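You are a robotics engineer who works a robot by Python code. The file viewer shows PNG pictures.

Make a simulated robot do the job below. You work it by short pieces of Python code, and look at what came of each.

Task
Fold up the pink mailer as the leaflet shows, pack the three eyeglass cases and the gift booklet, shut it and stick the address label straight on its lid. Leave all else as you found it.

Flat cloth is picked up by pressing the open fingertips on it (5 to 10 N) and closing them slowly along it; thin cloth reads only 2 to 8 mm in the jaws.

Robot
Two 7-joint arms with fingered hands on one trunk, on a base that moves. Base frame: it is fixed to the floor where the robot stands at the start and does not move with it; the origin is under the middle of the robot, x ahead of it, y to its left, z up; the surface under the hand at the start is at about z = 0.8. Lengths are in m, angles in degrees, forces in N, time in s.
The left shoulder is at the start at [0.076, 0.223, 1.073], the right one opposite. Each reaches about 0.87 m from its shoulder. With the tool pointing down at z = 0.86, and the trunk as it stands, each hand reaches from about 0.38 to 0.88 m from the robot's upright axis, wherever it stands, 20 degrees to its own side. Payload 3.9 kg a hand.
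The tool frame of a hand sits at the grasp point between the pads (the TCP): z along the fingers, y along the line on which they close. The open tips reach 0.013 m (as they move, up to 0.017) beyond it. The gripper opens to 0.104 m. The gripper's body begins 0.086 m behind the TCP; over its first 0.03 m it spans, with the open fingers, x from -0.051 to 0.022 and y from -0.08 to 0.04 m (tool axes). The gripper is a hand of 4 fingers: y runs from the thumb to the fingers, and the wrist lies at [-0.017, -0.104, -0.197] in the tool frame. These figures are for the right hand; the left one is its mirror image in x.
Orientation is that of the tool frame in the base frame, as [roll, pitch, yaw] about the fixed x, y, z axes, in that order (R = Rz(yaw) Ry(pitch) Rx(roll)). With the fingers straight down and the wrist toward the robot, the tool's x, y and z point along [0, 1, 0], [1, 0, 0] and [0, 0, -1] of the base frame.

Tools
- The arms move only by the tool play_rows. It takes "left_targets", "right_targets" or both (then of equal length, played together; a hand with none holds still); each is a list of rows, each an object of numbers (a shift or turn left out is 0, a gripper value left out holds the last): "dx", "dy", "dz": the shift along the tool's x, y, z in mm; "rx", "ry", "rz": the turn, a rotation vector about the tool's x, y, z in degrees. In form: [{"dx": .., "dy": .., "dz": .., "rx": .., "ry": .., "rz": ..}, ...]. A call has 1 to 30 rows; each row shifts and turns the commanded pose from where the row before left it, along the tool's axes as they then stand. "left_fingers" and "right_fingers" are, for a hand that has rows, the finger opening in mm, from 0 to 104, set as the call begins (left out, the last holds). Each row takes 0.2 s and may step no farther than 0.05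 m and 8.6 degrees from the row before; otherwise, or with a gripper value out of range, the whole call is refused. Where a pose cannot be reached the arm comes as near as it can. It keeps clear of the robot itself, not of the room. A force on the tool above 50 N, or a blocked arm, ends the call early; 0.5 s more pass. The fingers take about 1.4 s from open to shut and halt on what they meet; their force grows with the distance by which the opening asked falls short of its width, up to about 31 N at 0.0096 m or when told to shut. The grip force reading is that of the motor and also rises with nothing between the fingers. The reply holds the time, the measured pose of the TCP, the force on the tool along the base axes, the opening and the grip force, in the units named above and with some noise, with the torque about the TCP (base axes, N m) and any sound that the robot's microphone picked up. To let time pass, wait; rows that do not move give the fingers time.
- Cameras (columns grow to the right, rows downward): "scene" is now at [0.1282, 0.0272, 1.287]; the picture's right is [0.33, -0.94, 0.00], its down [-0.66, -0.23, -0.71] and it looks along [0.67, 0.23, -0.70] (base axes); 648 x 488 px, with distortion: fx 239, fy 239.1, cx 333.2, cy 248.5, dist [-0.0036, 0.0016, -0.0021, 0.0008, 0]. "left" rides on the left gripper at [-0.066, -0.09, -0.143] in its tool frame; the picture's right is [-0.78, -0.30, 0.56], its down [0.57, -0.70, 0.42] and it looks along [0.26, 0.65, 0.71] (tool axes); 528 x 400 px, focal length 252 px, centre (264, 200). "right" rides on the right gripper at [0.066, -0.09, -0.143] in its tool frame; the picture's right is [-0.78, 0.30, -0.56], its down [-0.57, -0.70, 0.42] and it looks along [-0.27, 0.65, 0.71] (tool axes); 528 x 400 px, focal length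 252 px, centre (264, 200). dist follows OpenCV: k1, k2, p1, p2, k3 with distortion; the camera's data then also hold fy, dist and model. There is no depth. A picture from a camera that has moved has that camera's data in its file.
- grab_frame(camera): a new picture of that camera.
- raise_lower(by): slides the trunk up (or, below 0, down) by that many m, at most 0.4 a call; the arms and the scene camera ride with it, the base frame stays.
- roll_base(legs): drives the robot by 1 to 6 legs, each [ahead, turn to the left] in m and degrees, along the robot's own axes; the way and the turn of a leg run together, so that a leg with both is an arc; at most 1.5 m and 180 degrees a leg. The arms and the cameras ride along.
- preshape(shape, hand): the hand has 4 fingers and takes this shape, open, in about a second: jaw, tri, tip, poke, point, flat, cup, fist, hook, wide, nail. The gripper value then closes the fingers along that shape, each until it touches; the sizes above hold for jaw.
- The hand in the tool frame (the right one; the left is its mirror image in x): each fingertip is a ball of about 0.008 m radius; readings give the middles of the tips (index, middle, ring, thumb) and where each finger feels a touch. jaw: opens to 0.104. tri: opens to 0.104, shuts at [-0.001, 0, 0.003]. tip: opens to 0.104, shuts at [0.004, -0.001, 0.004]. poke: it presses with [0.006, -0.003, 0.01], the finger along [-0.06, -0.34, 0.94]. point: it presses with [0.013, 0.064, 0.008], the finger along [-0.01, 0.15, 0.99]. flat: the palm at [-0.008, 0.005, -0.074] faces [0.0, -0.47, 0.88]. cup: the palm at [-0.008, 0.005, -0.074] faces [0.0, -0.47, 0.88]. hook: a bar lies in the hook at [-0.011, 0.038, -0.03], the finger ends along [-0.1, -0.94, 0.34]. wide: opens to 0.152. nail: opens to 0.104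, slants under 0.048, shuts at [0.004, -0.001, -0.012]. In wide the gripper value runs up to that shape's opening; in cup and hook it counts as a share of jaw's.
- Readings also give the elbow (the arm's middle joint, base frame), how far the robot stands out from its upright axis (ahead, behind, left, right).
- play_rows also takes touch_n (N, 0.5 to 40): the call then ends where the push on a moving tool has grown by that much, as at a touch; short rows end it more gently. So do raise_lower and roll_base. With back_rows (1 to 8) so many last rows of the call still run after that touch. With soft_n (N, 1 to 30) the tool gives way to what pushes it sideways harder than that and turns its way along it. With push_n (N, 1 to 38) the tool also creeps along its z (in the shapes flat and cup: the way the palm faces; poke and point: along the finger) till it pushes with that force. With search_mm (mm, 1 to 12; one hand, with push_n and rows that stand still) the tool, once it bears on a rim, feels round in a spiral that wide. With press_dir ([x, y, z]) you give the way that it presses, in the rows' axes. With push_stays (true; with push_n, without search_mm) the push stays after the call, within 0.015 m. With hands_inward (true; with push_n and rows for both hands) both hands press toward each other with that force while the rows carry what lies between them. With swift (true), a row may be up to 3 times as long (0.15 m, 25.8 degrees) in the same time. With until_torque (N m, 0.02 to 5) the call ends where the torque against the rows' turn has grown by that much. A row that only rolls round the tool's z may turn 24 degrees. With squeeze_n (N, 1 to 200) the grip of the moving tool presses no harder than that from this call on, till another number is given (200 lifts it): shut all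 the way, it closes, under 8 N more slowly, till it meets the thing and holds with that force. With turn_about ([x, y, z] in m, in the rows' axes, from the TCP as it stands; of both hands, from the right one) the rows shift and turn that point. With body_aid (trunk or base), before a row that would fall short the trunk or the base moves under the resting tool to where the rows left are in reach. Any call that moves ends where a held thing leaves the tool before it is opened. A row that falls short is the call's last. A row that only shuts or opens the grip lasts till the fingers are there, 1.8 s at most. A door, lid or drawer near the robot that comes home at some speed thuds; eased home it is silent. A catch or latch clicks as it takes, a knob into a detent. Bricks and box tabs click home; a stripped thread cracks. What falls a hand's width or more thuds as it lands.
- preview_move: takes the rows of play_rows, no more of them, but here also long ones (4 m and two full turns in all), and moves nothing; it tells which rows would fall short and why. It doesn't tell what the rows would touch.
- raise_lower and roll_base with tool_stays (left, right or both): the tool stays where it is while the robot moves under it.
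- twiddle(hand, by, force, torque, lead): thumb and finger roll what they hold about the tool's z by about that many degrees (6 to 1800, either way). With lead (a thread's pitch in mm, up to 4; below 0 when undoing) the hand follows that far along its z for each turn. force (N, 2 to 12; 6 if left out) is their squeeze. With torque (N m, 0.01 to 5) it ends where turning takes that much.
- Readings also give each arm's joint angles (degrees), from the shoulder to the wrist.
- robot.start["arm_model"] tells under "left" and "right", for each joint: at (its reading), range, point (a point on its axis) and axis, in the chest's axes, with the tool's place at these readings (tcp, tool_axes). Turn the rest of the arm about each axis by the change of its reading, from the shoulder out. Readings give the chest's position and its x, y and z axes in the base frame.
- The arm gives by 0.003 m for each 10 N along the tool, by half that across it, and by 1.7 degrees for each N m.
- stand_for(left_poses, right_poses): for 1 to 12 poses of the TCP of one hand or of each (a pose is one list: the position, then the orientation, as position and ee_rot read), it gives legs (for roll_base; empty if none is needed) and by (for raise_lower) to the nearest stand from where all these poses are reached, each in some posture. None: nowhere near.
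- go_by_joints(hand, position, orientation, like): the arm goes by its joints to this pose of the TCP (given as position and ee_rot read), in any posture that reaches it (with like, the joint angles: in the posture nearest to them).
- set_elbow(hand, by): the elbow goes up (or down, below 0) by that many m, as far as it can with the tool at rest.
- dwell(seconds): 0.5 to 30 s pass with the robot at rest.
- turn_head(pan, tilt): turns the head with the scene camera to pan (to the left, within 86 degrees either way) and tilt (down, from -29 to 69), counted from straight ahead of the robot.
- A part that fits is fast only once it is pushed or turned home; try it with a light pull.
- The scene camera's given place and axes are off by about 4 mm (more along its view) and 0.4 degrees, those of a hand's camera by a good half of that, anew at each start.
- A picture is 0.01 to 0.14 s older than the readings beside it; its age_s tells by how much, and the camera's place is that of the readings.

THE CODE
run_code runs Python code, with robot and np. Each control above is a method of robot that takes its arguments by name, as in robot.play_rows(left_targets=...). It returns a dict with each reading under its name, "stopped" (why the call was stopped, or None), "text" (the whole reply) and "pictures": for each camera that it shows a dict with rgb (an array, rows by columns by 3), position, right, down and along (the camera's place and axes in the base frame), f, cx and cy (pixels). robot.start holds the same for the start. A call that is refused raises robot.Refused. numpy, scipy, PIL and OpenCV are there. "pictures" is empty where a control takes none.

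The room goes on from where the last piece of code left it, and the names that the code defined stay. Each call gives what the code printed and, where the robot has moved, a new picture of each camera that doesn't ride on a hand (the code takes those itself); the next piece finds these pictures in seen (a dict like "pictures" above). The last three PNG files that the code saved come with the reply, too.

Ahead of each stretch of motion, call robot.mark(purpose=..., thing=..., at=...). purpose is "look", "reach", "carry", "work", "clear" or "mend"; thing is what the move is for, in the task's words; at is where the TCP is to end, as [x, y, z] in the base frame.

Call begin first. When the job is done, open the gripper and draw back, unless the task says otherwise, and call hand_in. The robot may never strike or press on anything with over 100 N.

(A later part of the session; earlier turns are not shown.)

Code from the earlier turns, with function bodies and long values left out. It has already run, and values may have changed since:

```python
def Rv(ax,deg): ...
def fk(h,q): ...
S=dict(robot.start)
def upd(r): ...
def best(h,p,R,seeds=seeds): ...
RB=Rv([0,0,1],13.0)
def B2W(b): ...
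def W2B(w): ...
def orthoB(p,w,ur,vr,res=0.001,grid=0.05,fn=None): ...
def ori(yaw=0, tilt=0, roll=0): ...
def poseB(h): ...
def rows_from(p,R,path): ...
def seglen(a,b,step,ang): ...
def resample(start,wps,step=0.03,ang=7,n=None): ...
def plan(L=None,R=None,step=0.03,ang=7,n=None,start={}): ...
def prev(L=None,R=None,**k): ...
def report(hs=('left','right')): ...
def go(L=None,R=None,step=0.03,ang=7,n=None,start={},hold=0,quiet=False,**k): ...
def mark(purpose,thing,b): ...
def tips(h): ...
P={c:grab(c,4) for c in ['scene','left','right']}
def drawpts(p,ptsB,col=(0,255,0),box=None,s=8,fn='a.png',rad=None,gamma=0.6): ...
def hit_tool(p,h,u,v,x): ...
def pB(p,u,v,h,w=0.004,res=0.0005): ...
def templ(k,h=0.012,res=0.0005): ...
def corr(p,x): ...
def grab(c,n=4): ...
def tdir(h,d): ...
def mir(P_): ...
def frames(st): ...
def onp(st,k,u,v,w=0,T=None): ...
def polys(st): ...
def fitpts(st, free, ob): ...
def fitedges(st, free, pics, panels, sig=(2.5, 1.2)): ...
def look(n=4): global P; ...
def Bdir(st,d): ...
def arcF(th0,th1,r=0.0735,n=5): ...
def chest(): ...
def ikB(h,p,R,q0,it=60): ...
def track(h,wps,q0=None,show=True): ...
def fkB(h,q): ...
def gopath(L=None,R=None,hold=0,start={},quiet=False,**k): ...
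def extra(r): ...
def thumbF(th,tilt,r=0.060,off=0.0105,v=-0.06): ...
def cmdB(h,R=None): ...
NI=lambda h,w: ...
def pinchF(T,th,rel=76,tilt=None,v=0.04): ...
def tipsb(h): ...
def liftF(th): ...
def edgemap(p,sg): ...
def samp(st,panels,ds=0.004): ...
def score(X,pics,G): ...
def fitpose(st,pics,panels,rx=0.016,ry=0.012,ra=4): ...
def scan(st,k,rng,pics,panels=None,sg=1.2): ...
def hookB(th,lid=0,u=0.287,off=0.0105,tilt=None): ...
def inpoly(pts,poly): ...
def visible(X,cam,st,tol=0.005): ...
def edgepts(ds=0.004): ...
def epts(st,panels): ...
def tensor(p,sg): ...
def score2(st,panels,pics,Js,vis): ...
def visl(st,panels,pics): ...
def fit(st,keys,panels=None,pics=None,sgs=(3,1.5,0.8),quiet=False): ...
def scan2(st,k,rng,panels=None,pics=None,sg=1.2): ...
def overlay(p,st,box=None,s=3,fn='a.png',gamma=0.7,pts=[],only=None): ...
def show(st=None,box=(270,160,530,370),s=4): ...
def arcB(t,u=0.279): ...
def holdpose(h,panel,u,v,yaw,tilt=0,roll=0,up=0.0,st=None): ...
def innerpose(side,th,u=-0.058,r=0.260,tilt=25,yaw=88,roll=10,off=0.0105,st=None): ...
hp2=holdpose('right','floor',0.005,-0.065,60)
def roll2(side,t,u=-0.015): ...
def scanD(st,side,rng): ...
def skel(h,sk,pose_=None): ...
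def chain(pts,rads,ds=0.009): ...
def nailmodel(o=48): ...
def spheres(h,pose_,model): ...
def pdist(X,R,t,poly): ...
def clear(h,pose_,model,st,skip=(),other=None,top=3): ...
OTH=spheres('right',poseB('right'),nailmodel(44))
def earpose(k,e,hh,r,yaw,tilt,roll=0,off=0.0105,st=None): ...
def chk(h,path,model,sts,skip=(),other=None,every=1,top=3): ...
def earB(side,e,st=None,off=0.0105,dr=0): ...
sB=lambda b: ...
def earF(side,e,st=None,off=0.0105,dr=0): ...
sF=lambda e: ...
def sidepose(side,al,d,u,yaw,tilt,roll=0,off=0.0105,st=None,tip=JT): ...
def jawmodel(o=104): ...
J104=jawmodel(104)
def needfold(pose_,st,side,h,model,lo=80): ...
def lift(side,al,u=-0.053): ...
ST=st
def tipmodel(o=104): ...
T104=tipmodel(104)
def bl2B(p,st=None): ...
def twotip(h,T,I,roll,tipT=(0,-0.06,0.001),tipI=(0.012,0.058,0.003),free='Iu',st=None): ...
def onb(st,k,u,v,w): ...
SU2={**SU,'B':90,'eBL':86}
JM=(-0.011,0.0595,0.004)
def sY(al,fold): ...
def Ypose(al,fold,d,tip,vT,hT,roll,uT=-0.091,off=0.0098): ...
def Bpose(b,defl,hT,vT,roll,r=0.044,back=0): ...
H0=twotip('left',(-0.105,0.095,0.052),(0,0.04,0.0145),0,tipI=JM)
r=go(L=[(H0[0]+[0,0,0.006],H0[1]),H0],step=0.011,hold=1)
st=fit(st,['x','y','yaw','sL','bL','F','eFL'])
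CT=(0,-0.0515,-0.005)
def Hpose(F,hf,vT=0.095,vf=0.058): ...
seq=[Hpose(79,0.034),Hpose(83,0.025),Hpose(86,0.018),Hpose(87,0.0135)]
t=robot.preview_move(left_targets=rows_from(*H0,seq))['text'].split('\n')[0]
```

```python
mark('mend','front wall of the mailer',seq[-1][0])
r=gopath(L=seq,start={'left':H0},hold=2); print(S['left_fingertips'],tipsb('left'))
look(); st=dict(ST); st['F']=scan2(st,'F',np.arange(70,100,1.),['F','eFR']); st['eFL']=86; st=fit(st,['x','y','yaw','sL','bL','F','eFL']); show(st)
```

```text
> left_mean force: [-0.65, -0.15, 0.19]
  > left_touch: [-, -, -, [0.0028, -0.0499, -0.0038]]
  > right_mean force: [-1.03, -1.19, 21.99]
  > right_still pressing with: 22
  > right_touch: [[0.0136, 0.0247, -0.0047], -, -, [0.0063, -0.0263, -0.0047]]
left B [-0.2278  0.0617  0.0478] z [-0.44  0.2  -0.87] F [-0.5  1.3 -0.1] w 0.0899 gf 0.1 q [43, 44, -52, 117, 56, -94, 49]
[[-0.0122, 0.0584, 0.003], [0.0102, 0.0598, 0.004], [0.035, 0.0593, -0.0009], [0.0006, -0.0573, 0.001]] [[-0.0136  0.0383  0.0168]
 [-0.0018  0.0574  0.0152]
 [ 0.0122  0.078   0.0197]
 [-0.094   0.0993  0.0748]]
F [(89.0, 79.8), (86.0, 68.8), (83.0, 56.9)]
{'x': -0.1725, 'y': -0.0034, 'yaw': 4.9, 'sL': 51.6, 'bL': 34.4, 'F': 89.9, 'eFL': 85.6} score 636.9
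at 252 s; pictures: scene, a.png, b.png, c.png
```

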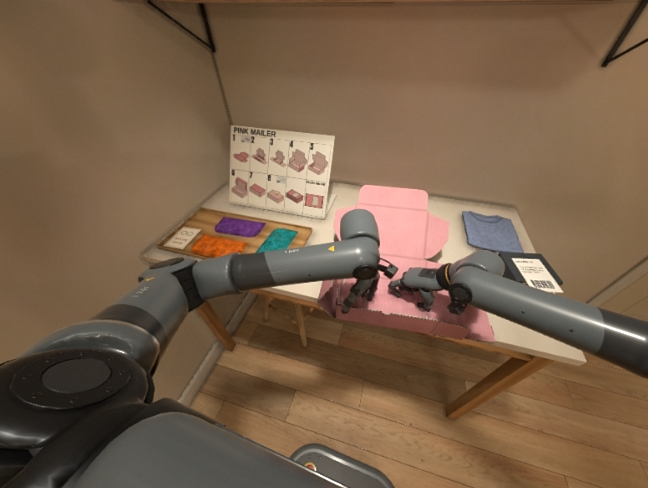

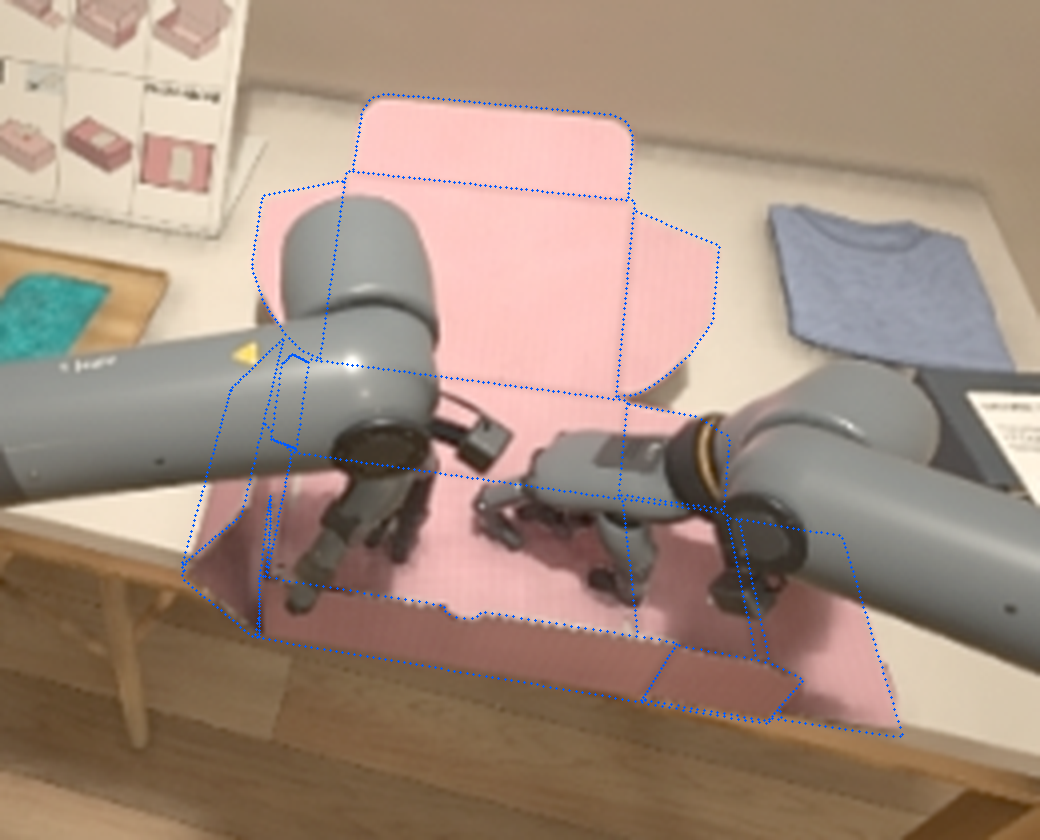

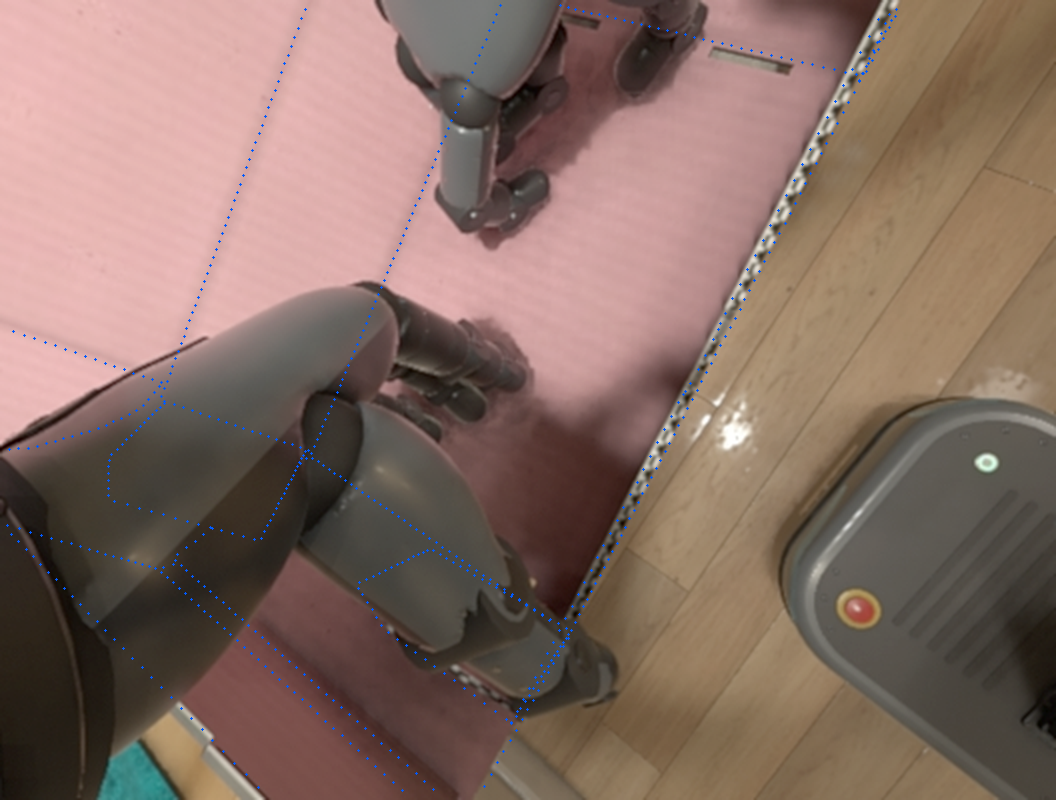

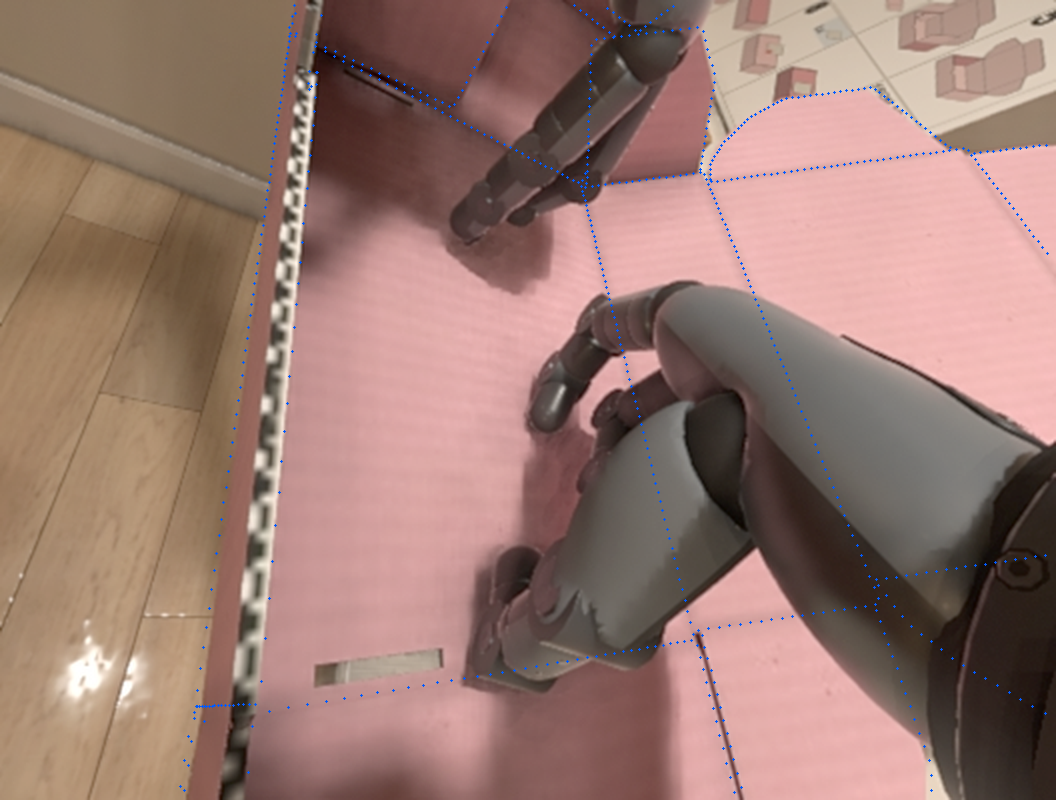

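```python
def axesB(h,q):
    c,A=chest(); p,R,pts,ax=fk(h,q); return W2B(np.array(pts)@A.T+c),np.array(ax)@A.T@RB
pts=[]
for h in ('left','right'):
    pt,ax=axesB(h,np.array(S[h+'_joint angles'],float)); print(h,np.round(pt[3:],3),np.round(ax[4:],2))
    pts+=[pt[5]+ax[5]*t for t in np.arange(-0.12,0.121,0.02)]
drawpts(P['scene'],pts,box=(280,170,560,350),s=5,fn='a.png')
```

```text
left [[-0.396  0.373  0.22 ]
 [-0.339  0.275  0.225]
 [-0.216  0.075  0.27 ]
 [-0.21   0.071  0.215]] [[-0.28  0.95 -0.17]
 [-0.95 -0.3  -0.1 ]
 [-0.12  0.06  0.99]]
right [[-0.425 -0.411  0.304]
 [-0.348 -0.338  0.266]
 [-0.183 -0.18   0.195]
 [-0.169 -0.149  0.151]] [[ 0.49  0.83 -0.28]
 [ 0.84 -0.53 -0.11]
 [ 0.25  0.56 -0.79]]
at 252 s; pictures: a.png
```

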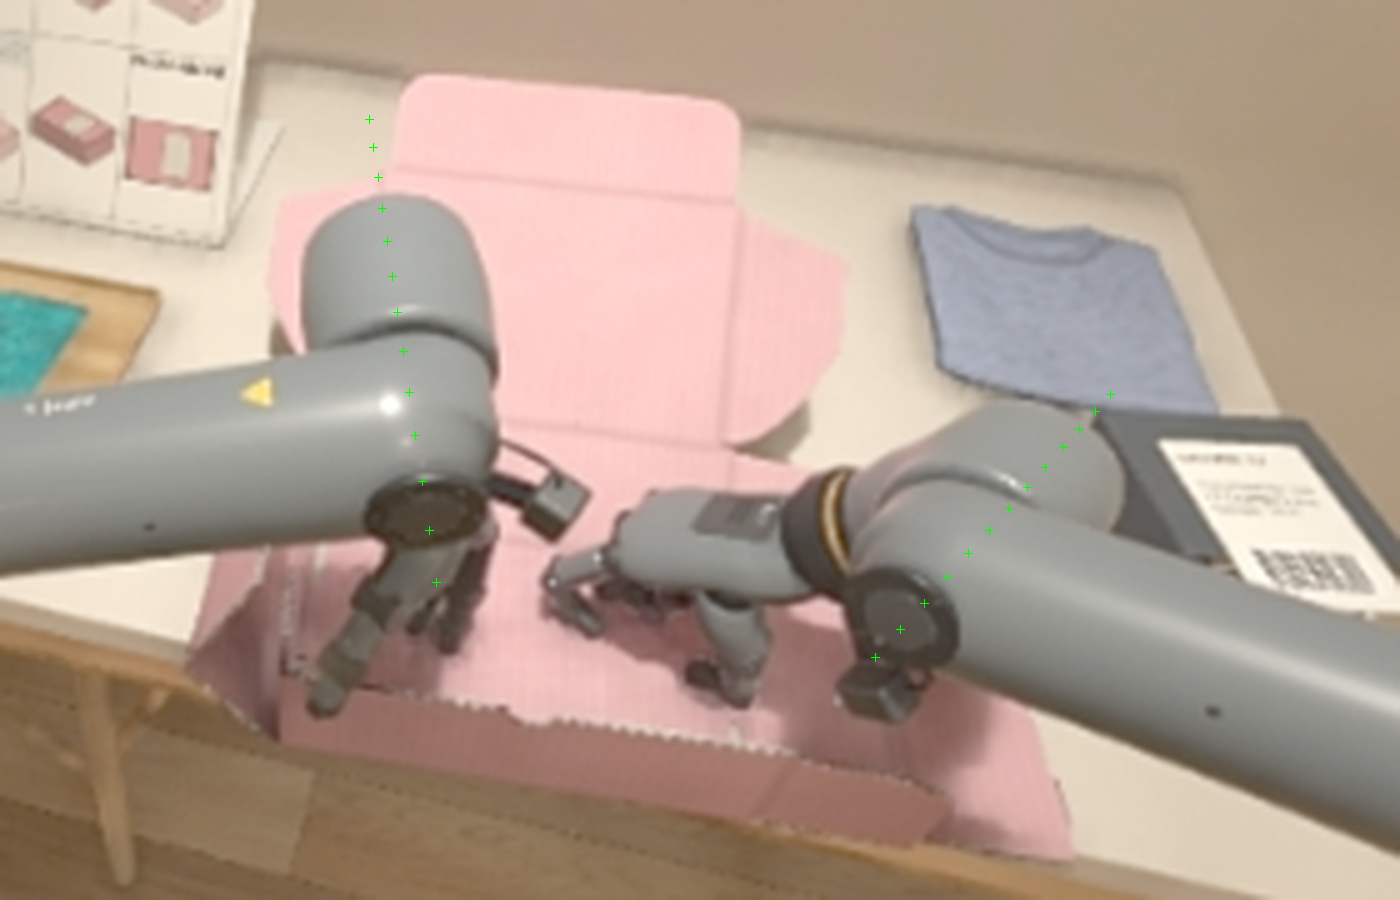

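```python
ST.update(x=-0.1708,y=-0.005,yaw=5.1,F=88,eFL=86,sL=52,bL=35.5,iL=36,B=36.5)
mark('work','hold the floor of the mailer down',poseB('left')[0]-[0,0,0.006])
r=upd(robot.play_rows(left_targets=[{}]*6,push_n=14,press_dir=tdir('left',[0,0,-1]),push_stays=True)); extra(r); report(); print(S['left_fingertips'],tipsb('left'))
OL=spheres('left',poseB('left'),J104)
b0=Bpose(36.5,0,0.028,-0.165,0,back=0.004)[0]
pr,Rr=poseB('right'); c=cmdB('right',hp2[1])
Rw=[(pr+[0,-0.002,0.03],hp2[1]),(np.array([-0.125,-0.135,0.085]),ori(25,0)),(b0[0]+[-0.004,0,0.05],b0[1]),b0]
pathR=resample(c,Rw,0.025,7); chk('right',pathR,T104,ST,(),OL)
print(robot.preview_move(right_targets=rows_from(*c,pathR))['text'].split('\n')[0])
```

```text
> left_mean force: [-0.51, -0.05, 10.24]
  > left_still pressing with: 14
  > left_touch: [-, [0.0104, 0.0585, 0.0126], -, [0.0016, -0.0495, -0.0111]]
  > right_mean force: [-0.28, -1.56, 21.19]
  > right_still pressing with: 22
  > right_touch: [[0.0139, 0.0259, -0.0043], -, -, [0.0053, -0.0259, -0.0044]]
left B [-0.2246  0.0592  0.042 ] z [-0.42  0.19 -0.89] F [-1.8  0.6 13.5] w 0.0888 gf 0.1 q [43, 44, -53, 117, 54, -93, 49]
right B [-0.1537 -0.0766 -0.0012] z [ 0.01  0.01 -1.  ] F [ 0.5 -0.9 20.7] w 0.0439 gf 0.0 q [61, 56, -78, 105, 81, -36, -10]
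[[-0.0122, 0.0584, 0.003], [0.0109, 0.0565, 0.0036], [0.035, 0.0593, -0.0009], [-0.0009, -0.0562, 0.0011]] [[-0.0097  0.0337  0.0123]
 [-0.0002  0.0548  0.0128]
 [ 0.0155  0.0737  0.0155]
 [-0.0924  0.0924  0.067 ]]
0 [-0.154 -0.078  0.013] [('itip-floor', -2), ('ttip-sR', 0), ('ttip-floor', 0)]
1 [-0.152 -0.081  0.032] [('itip-floor', 17), ('ttip-sR', 19), ('ttip-floor', 19)]
2 [-0.148 -0.091  0.041] [('itip-floor', 26), ('ttip-sR', 28), ('itip-table', 29)]
3 [-0.143 -0.1    0.05 ] [('itip-floor', 35), ('ttip-sR', 37), ('itip-table', 38)]
4 [-0.138 -0.109  0.059] [('itip-floor', 44), ('itip-B', 44), ('ttip-sR', 46)]
5 [-0.134 -0.118  0.068] [('itip-B', 46), ('ttip-eFR', 49), ('thumb-eFR', 49)]
6 [-0.129 -0.127  0.077] [('itip-B', 48), ('ttip-eFR', 50), ('thumb-eFR', 51)]
7 [-0.123 -0.136  0.085] [('itip-B', 50), ('itip-eBR', 52), ('itip-lid', 53)]
8 [-0.11  -0.144  0.084] [('itip-B', 39), ('itip-eBR', 39), ('itip-lid', 41)]
9 [-0.096 -0.153  0.082] [('itip-wR', 30), ('itip-eBR', 30), ('itip-B', 33)]
10 [-0.083 -0.161  0.081] [('itip-wR', 21), ('itip-eBR', 26), ('index-wR', 27)]
11 [-0.071 -0.168  0.076] [('itip-wR', 15), ('index-wR', 18), ('itip-eBR', 23)]
12 [-0.07  -0.168  0.053] [('itip-eBR', 5), ('index-wR', 9), ('index-eBR', 13)]
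13 [-0.068 -0.168  0.03 ] [('index-eBR', 7), ('index-wR', 9), ('itip-eBR', 11)]
every row is in reach
at 255 s; pictures: scene
```

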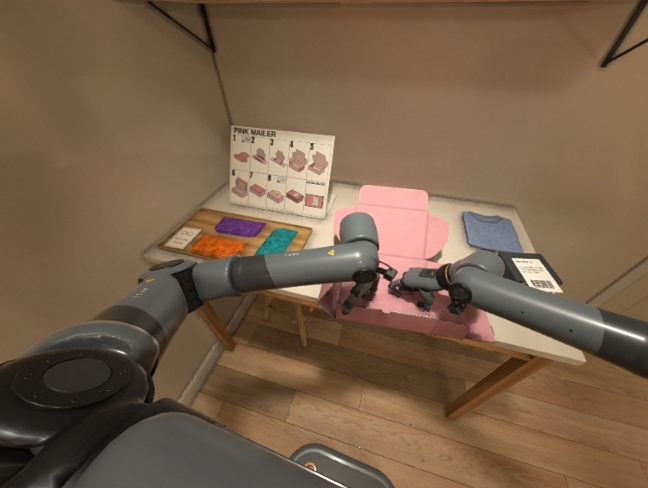

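```python
def cop(h,hgt=0.003):
    p,_=poseB(h); F=np.array(S[h+'_force'])@RB; M=np.array(S[h+'_moment'])@RB
    r0=np.cross(F,M)/(F@F); x=p+r0; x=x+F*(hgt-x[2])/F[2]
    return np.round(Rv([0,0,1],-ST['yaw'])@(x-[ST['x'],ST['y'],0]),4),np.round(x,4)
print(cop('left'),cop('right'),S['left_moment'])
```

```text
(array([-0.0035,  0.056 ,  0.003 ]), array([-0.1792,  0.0504,  0.003 ])) (array([ 0.0026, -0.0699,  0.003 ]), array([-0.162 , -0.0744,  0.003 ])) [0.03, -0.55, 0.01]
at 255 s; pictures: none, as the robot has not moved
```

```python
mark('reach','back wall of the mailer',b0[0])
rows=rows_from(*c,pathR)
r=upd(robot.play_rows(right_targets=rows[:2])); print(r['stopped'])
r=upd(robot.play_rows(right_targets=rows[2:12],right_fingers=100)); print(r['stopped']); extra(r); report(); print(S['right_fingertips'],tipsb('right'),pathR[11][0])
look(); st=fit(ST,['x','y','yaw','F','B']); show(st)
```

```text
None
None
  > left_still pressing with: 14
  > left_touch: [-, [0.0097, 0.0657, 0.0115], -, [0.0018, -0.0474, -0.0088]]
left B [-0.2268  0.0606  0.0441] z [-0.43  0.2  -0.88] F [-4.6  0.5 12.7] w 0.0914 gf 0.1 q [43, 44, -53, 117, 55, -93, 49]
right B [-0.0717 -0.1698  0.0713] z [ 0.02  0.   -1.  ] F [-0.1  0.7 -0.2] w 0.0923 gf 0.2 q [57, 58, -70, 106, 38, -61, 69]
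[[0.0119, 0.056, 0.0049], [-0.012, -0.0028, -0.0455], [-0.0296, -0.0062, -0.054], [0.0, -0.0577, 0.0019]] [[ 0.141  -0.1669  0.0677]
 [ 0.079  -0.1848  0.1167]
 [ 0.0736 -0.2019  0.125 ]
 [ 0.0267 -0.167   0.0681]] [-0.07145583 -0.16774732  0.07649253]
{'x': -0.1659, 'y': -0.004, 'yaw': 4.3, 'F': 86.3, 'B': 35.6} score 576.6
at 266 s; pictures: scene, a.png, b.png, c.png
```

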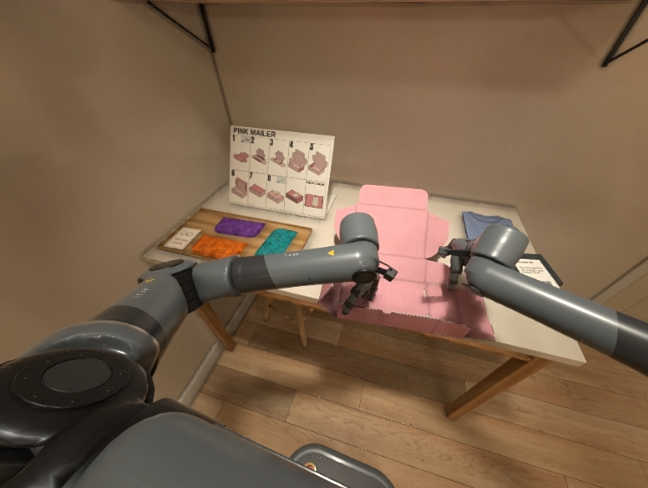

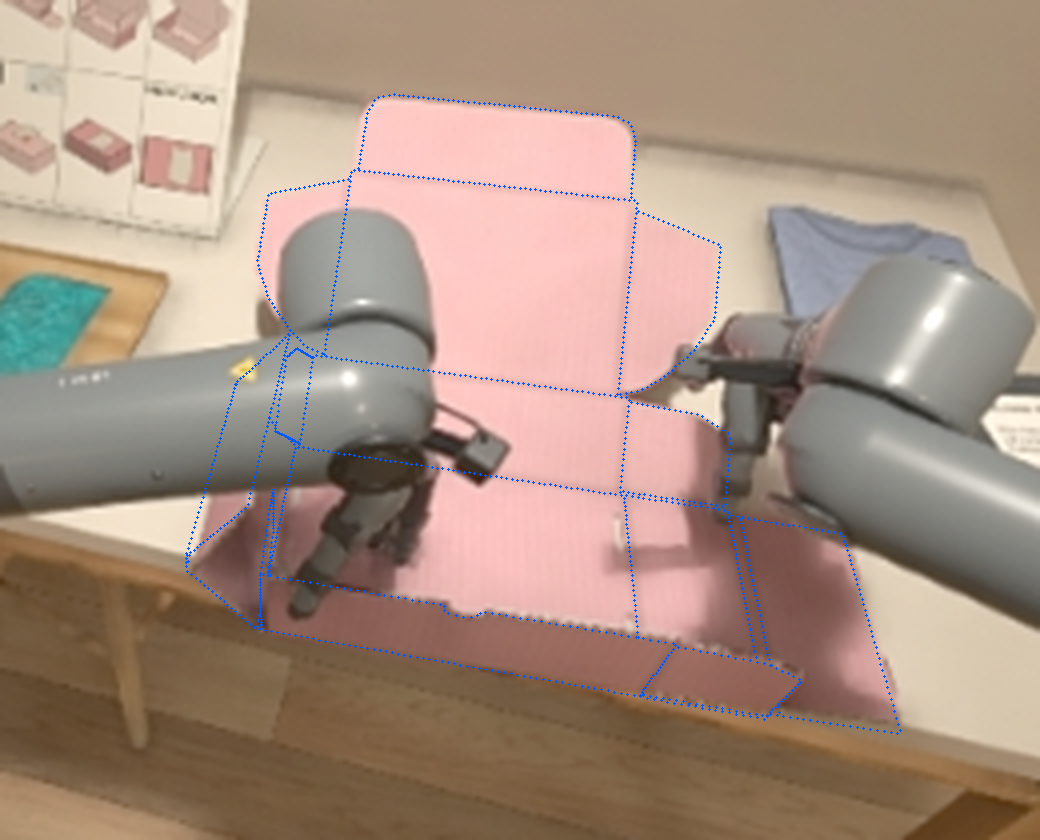

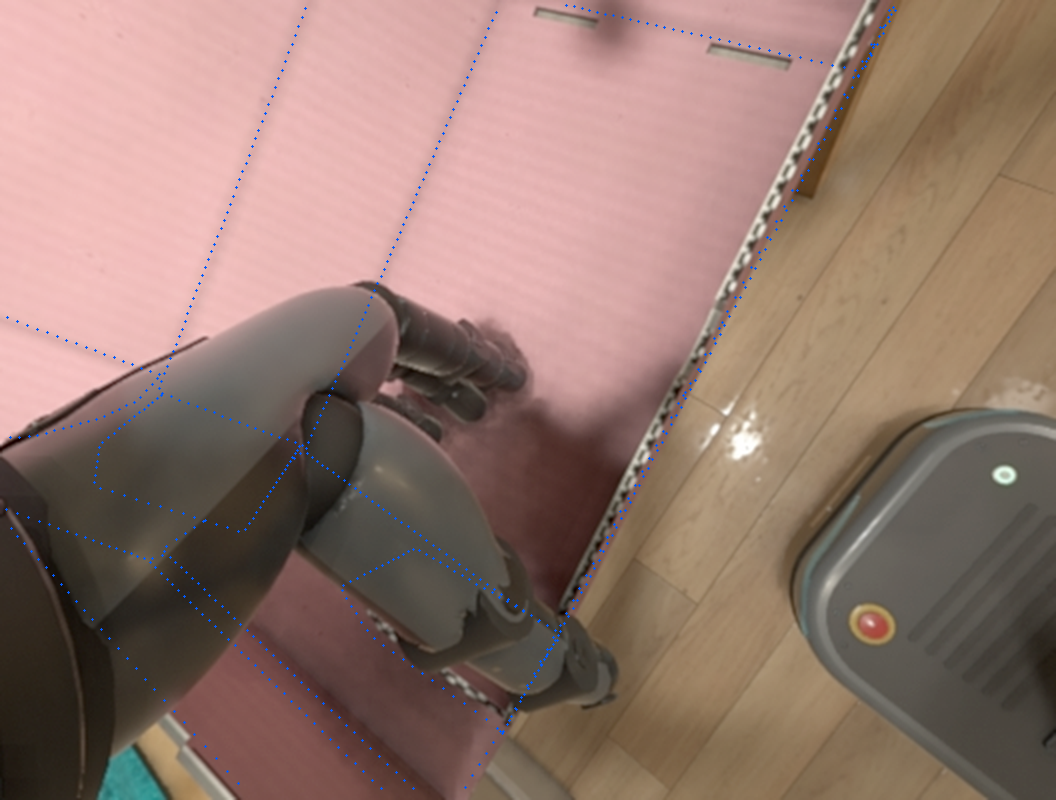

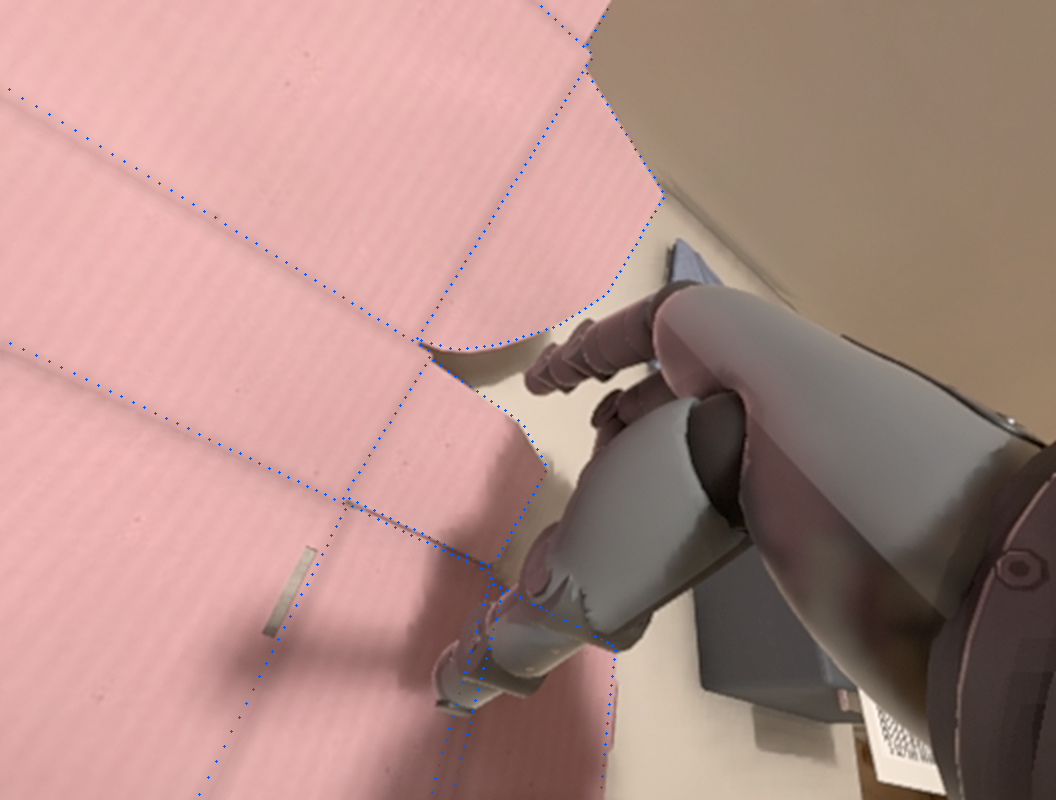

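```python
ST.update(x=-0.1659,y=-0.004,yaw=4.3,F=86.5,B=35.6)
EI=(0.012,0.0467,-0.008); TT=(0,-0.0577,0.002)
def Bpose(b,defl,hT,vT,roll,r=0.044,back=0):
    s2={**ST,'B':b,'eBR':defl}; I=onb(s2,'eBR',0.148,-0.1205-r,0)+[back,0,0]
    return twotip('right',(0,vT,hT),I,roll,tipT=TT,tipI=EI,free='Tu'),s2
def Barc(b): return Bpose(b,np.interp(b,[36,50,90],[2,7,14]),np.interp(b,[36,65,90],[0.028,0.025,0.018]),np.interp(b,[36,90],[-0.165,-0.142]),np.interp(b,[36,90],[0,10]))[0]
b0=Bpose(35.6,0,0.028,-0.165,0,back=0.005)[0]
path=resample(poseB('right'),[(b0[0]+[0,0,0.035],b0[1]),b0],0.016,7); chk('right',path,tipmodel(100),ST,(),None)
mark('work','back wall of the mailer',Barc(82)[0])
r=gopath(R=path+[Barc(b) for b in np.arange(37,83,5)],hold=1); report(['left']); print(tipsb('right'),tipsb('left'))
look(2); st=dict(ST); st['B']=scan2(st,'B',np.arange(60,95,1.5),['B','lid','wL','wR','tuck']); st['eBR']=scan2(st,'eBR',np.arange(-6,40,3.)); st=fit(st,['x','y','yaw','F','B','eBR','lid'],sgs=(2,1)); show(st,(260,130,540,370))
```

```text
0 [-0.061 -0.168  0.063] [('itip-wR', 9), ('index-wR', 9), ('itip-eBR', 16)]
1 [-0.061 -0.168  0.047] [('index-wR', 6), ('itip-eBR', 7), ('index-eBR', 13)]
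2 [-0.061 -0.168  0.032] [('index-wR', 7), ('index-eBR', 8), ('itip-eBR', 10)]
  > left_still pressing with: 14
  > left_touch: [-, [0.0096, 0.0634, 0.0117], -, [0.0034, -0.0492, -0.0097]]
  > right_touch: [[0.0115, 0.0473, -0.0064], -, -, -]
right B [-0.114  -0.1621  0.047 ] z [ 0.4   0.07 -0.92] F [ 1.3 -1.   1.2] w 0.0954 gf 0.0 q [37, 59, -69, 115, -8, -62, 102]
left B [-0.2227  0.0595  0.0421] z [-0.42  0.19 -0.89] F [-1.8  1.5 13.6] w 0.0899 gf 0.0 q [43, 44, -53, 117, 54, -93, 49]
[[ 0.0943 -0.1655  0.0652]
 [ 0.0164 -0.1742  0.0858]
 [ 0.0058 -0.1905  0.0898]
 [-0.0104 -0.1454  0.0237]] [[-0.0132  0.0331  0.0125]
 [-0.0015  0.0529  0.011 ]
 [ 0.0114  0.0734  0.0156]
 [-0.0964  0.0906  0.0666]]
B [(84.0, 174.4)]
eBR [(15.0, 33.2)]
{'x': -0.168, 'y': -0.0036, 'yaw': 4.7, 'F': 90.7, 'B': 83.7, 'eBR': 12.4, 'lid': 1.6} score 533.9
at 272 s; pictures: scene, a.png, b.png, c.png
```

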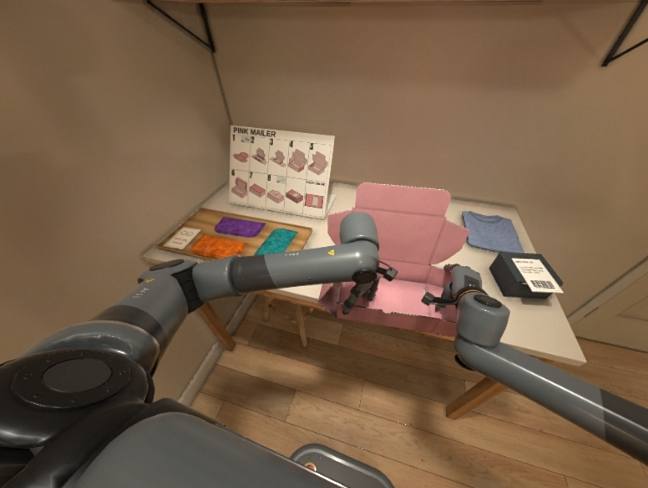

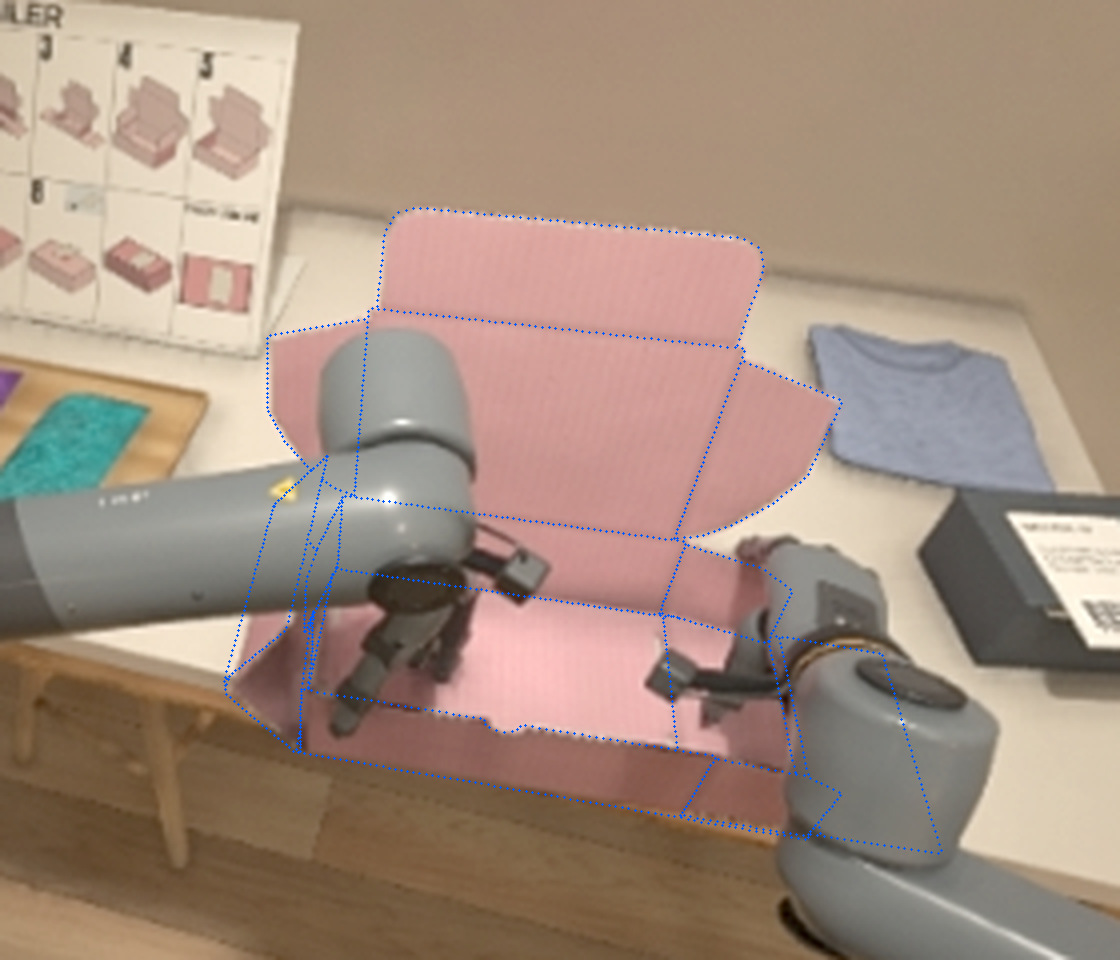

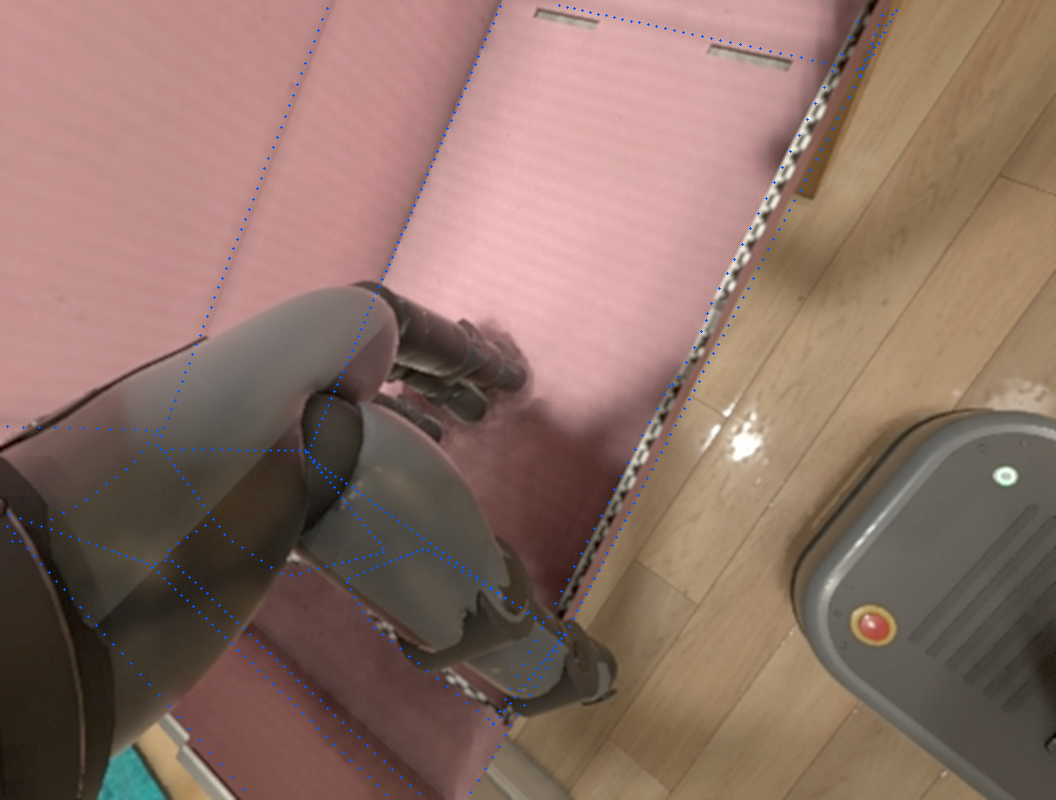

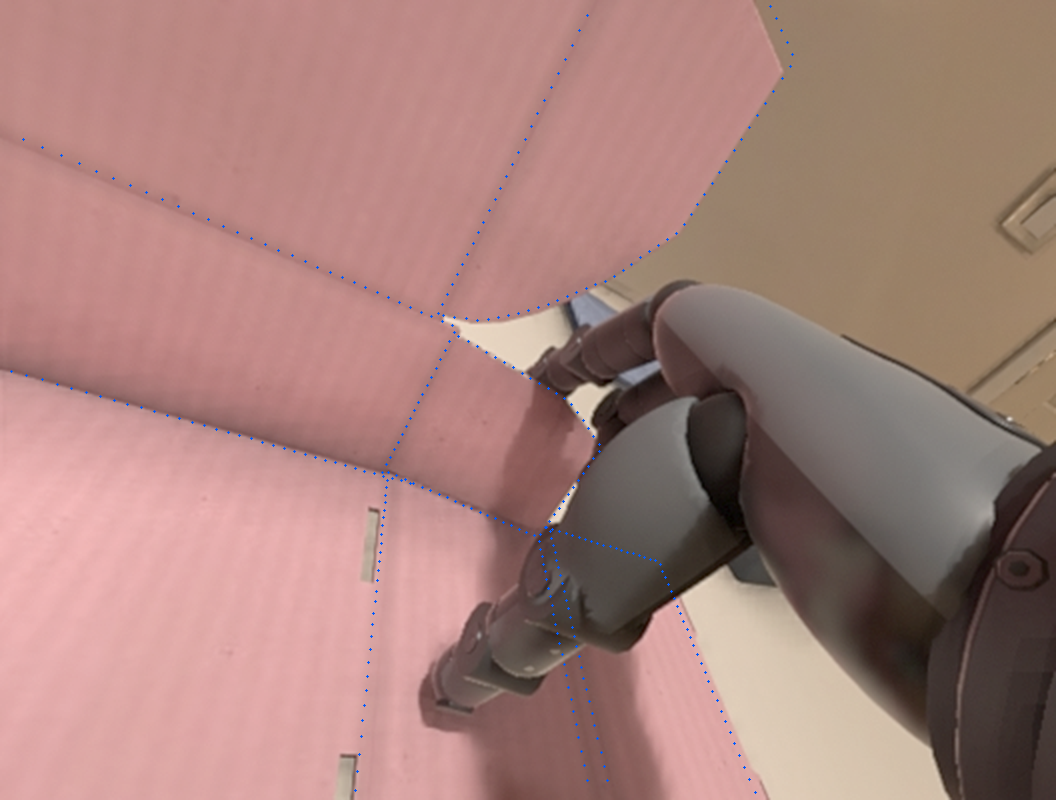

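```python
ST.update(x=-0.167,y=-0.004,yaw=4.6,F=89,B=84,eBR=12)
def Bfin(b,defl,hT,up):
    s2={**ST,'B':b,'eBR':defl}; I=onb(s2,'eBR',0.148,-0.1205-0.044,0)+[0,0,up]
    return twotip('right',(0,-0.14,hT),I,10,tipT=TT,tipI=EI,free='Tu')
pf=Bfin(88.5,14,0.0135,0.003); print(twotip.last)
mark('work','hold the back wall upright and the blank down',pf[0])
r=gopath(R=[Bfin(86,13,0.02,0.002),pf],quiet=True)
r=upd(robot.play_rows(right_targets=[{}]*6,push_n=18,press_dir=tdir('right',[0,0,-1]),push_stays=True)); extra(r); report(); print(tipsb('right'),cop('right'),S['right_fingertips'])
look(2); st=dict(ST); st['B']=89; st['eBR']=14; st=fit(st,['x','y','yaw','F','B','eBR','lid'],sgs=(2,1)); show(st,(260,130,540,370))
```

```text
(array([-16.5,  28.1]), array([-0.013, -0.14 ,  0.014]), array([ 0.071, -0.163,  0.073]))
  > left_mean force: [-0.98, 0.48, 13.61]
  > left_still pressing with: 14
  > left_touch: [-, [0.0104, 0.0628, 0.0123], -, [0.0027, -0.0487, -0.0105]]
  > right_mean force: [0.32, -2.5, 15.48]
  > right_still pressing with: 18
  > right_touch: [[0.0116, 0.0461, -0.0074], -, -, [-0.0053, -0.0621, 0.0084]]
left B [-0.2239  0.0601  0.0433] z [-0.42  0.19 -0.89] F [-1.3  0.7 14.3] w 0.0899 gf 0.2 q [43, 44, -53, 117, 54, -93, 49]
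right B [-0.1237 -0.1584  0.0398] z [ 0.5   0.06 -0.87] F [-1.6 -3.1 16.1] w 0.0852 gf 0.0 q [34, 57, -70, 114, -19, -65, 109]
[[ 0.0821 -0.164   0.0648]
 [ 0.0024 -0.1685  0.0758]
 [-0.0095 -0.1842  0.0785]
 [-0.0141 -0.1384  0.0132]] (array([ 0.0369, -0.1441,  0.003 ]), array([-0.1187, -0.1447,  0.003 ])) [[0.0125, 0.056, 0.0038], [-0.012, -0.0028, -0.0455], [-0.0296, -0.0062, -0.054], [0.0008, -0.0555, 0.001]]
{'x': -0.1676, 'y': -0.0039, 'yaw': 5.0, 'F': 90.1, 'B': 94.3, 'eBR': 13.7, 'lid': -2.1} score 535.9
at 278 s; pictures: scene, a.png, b.png, c.png
```

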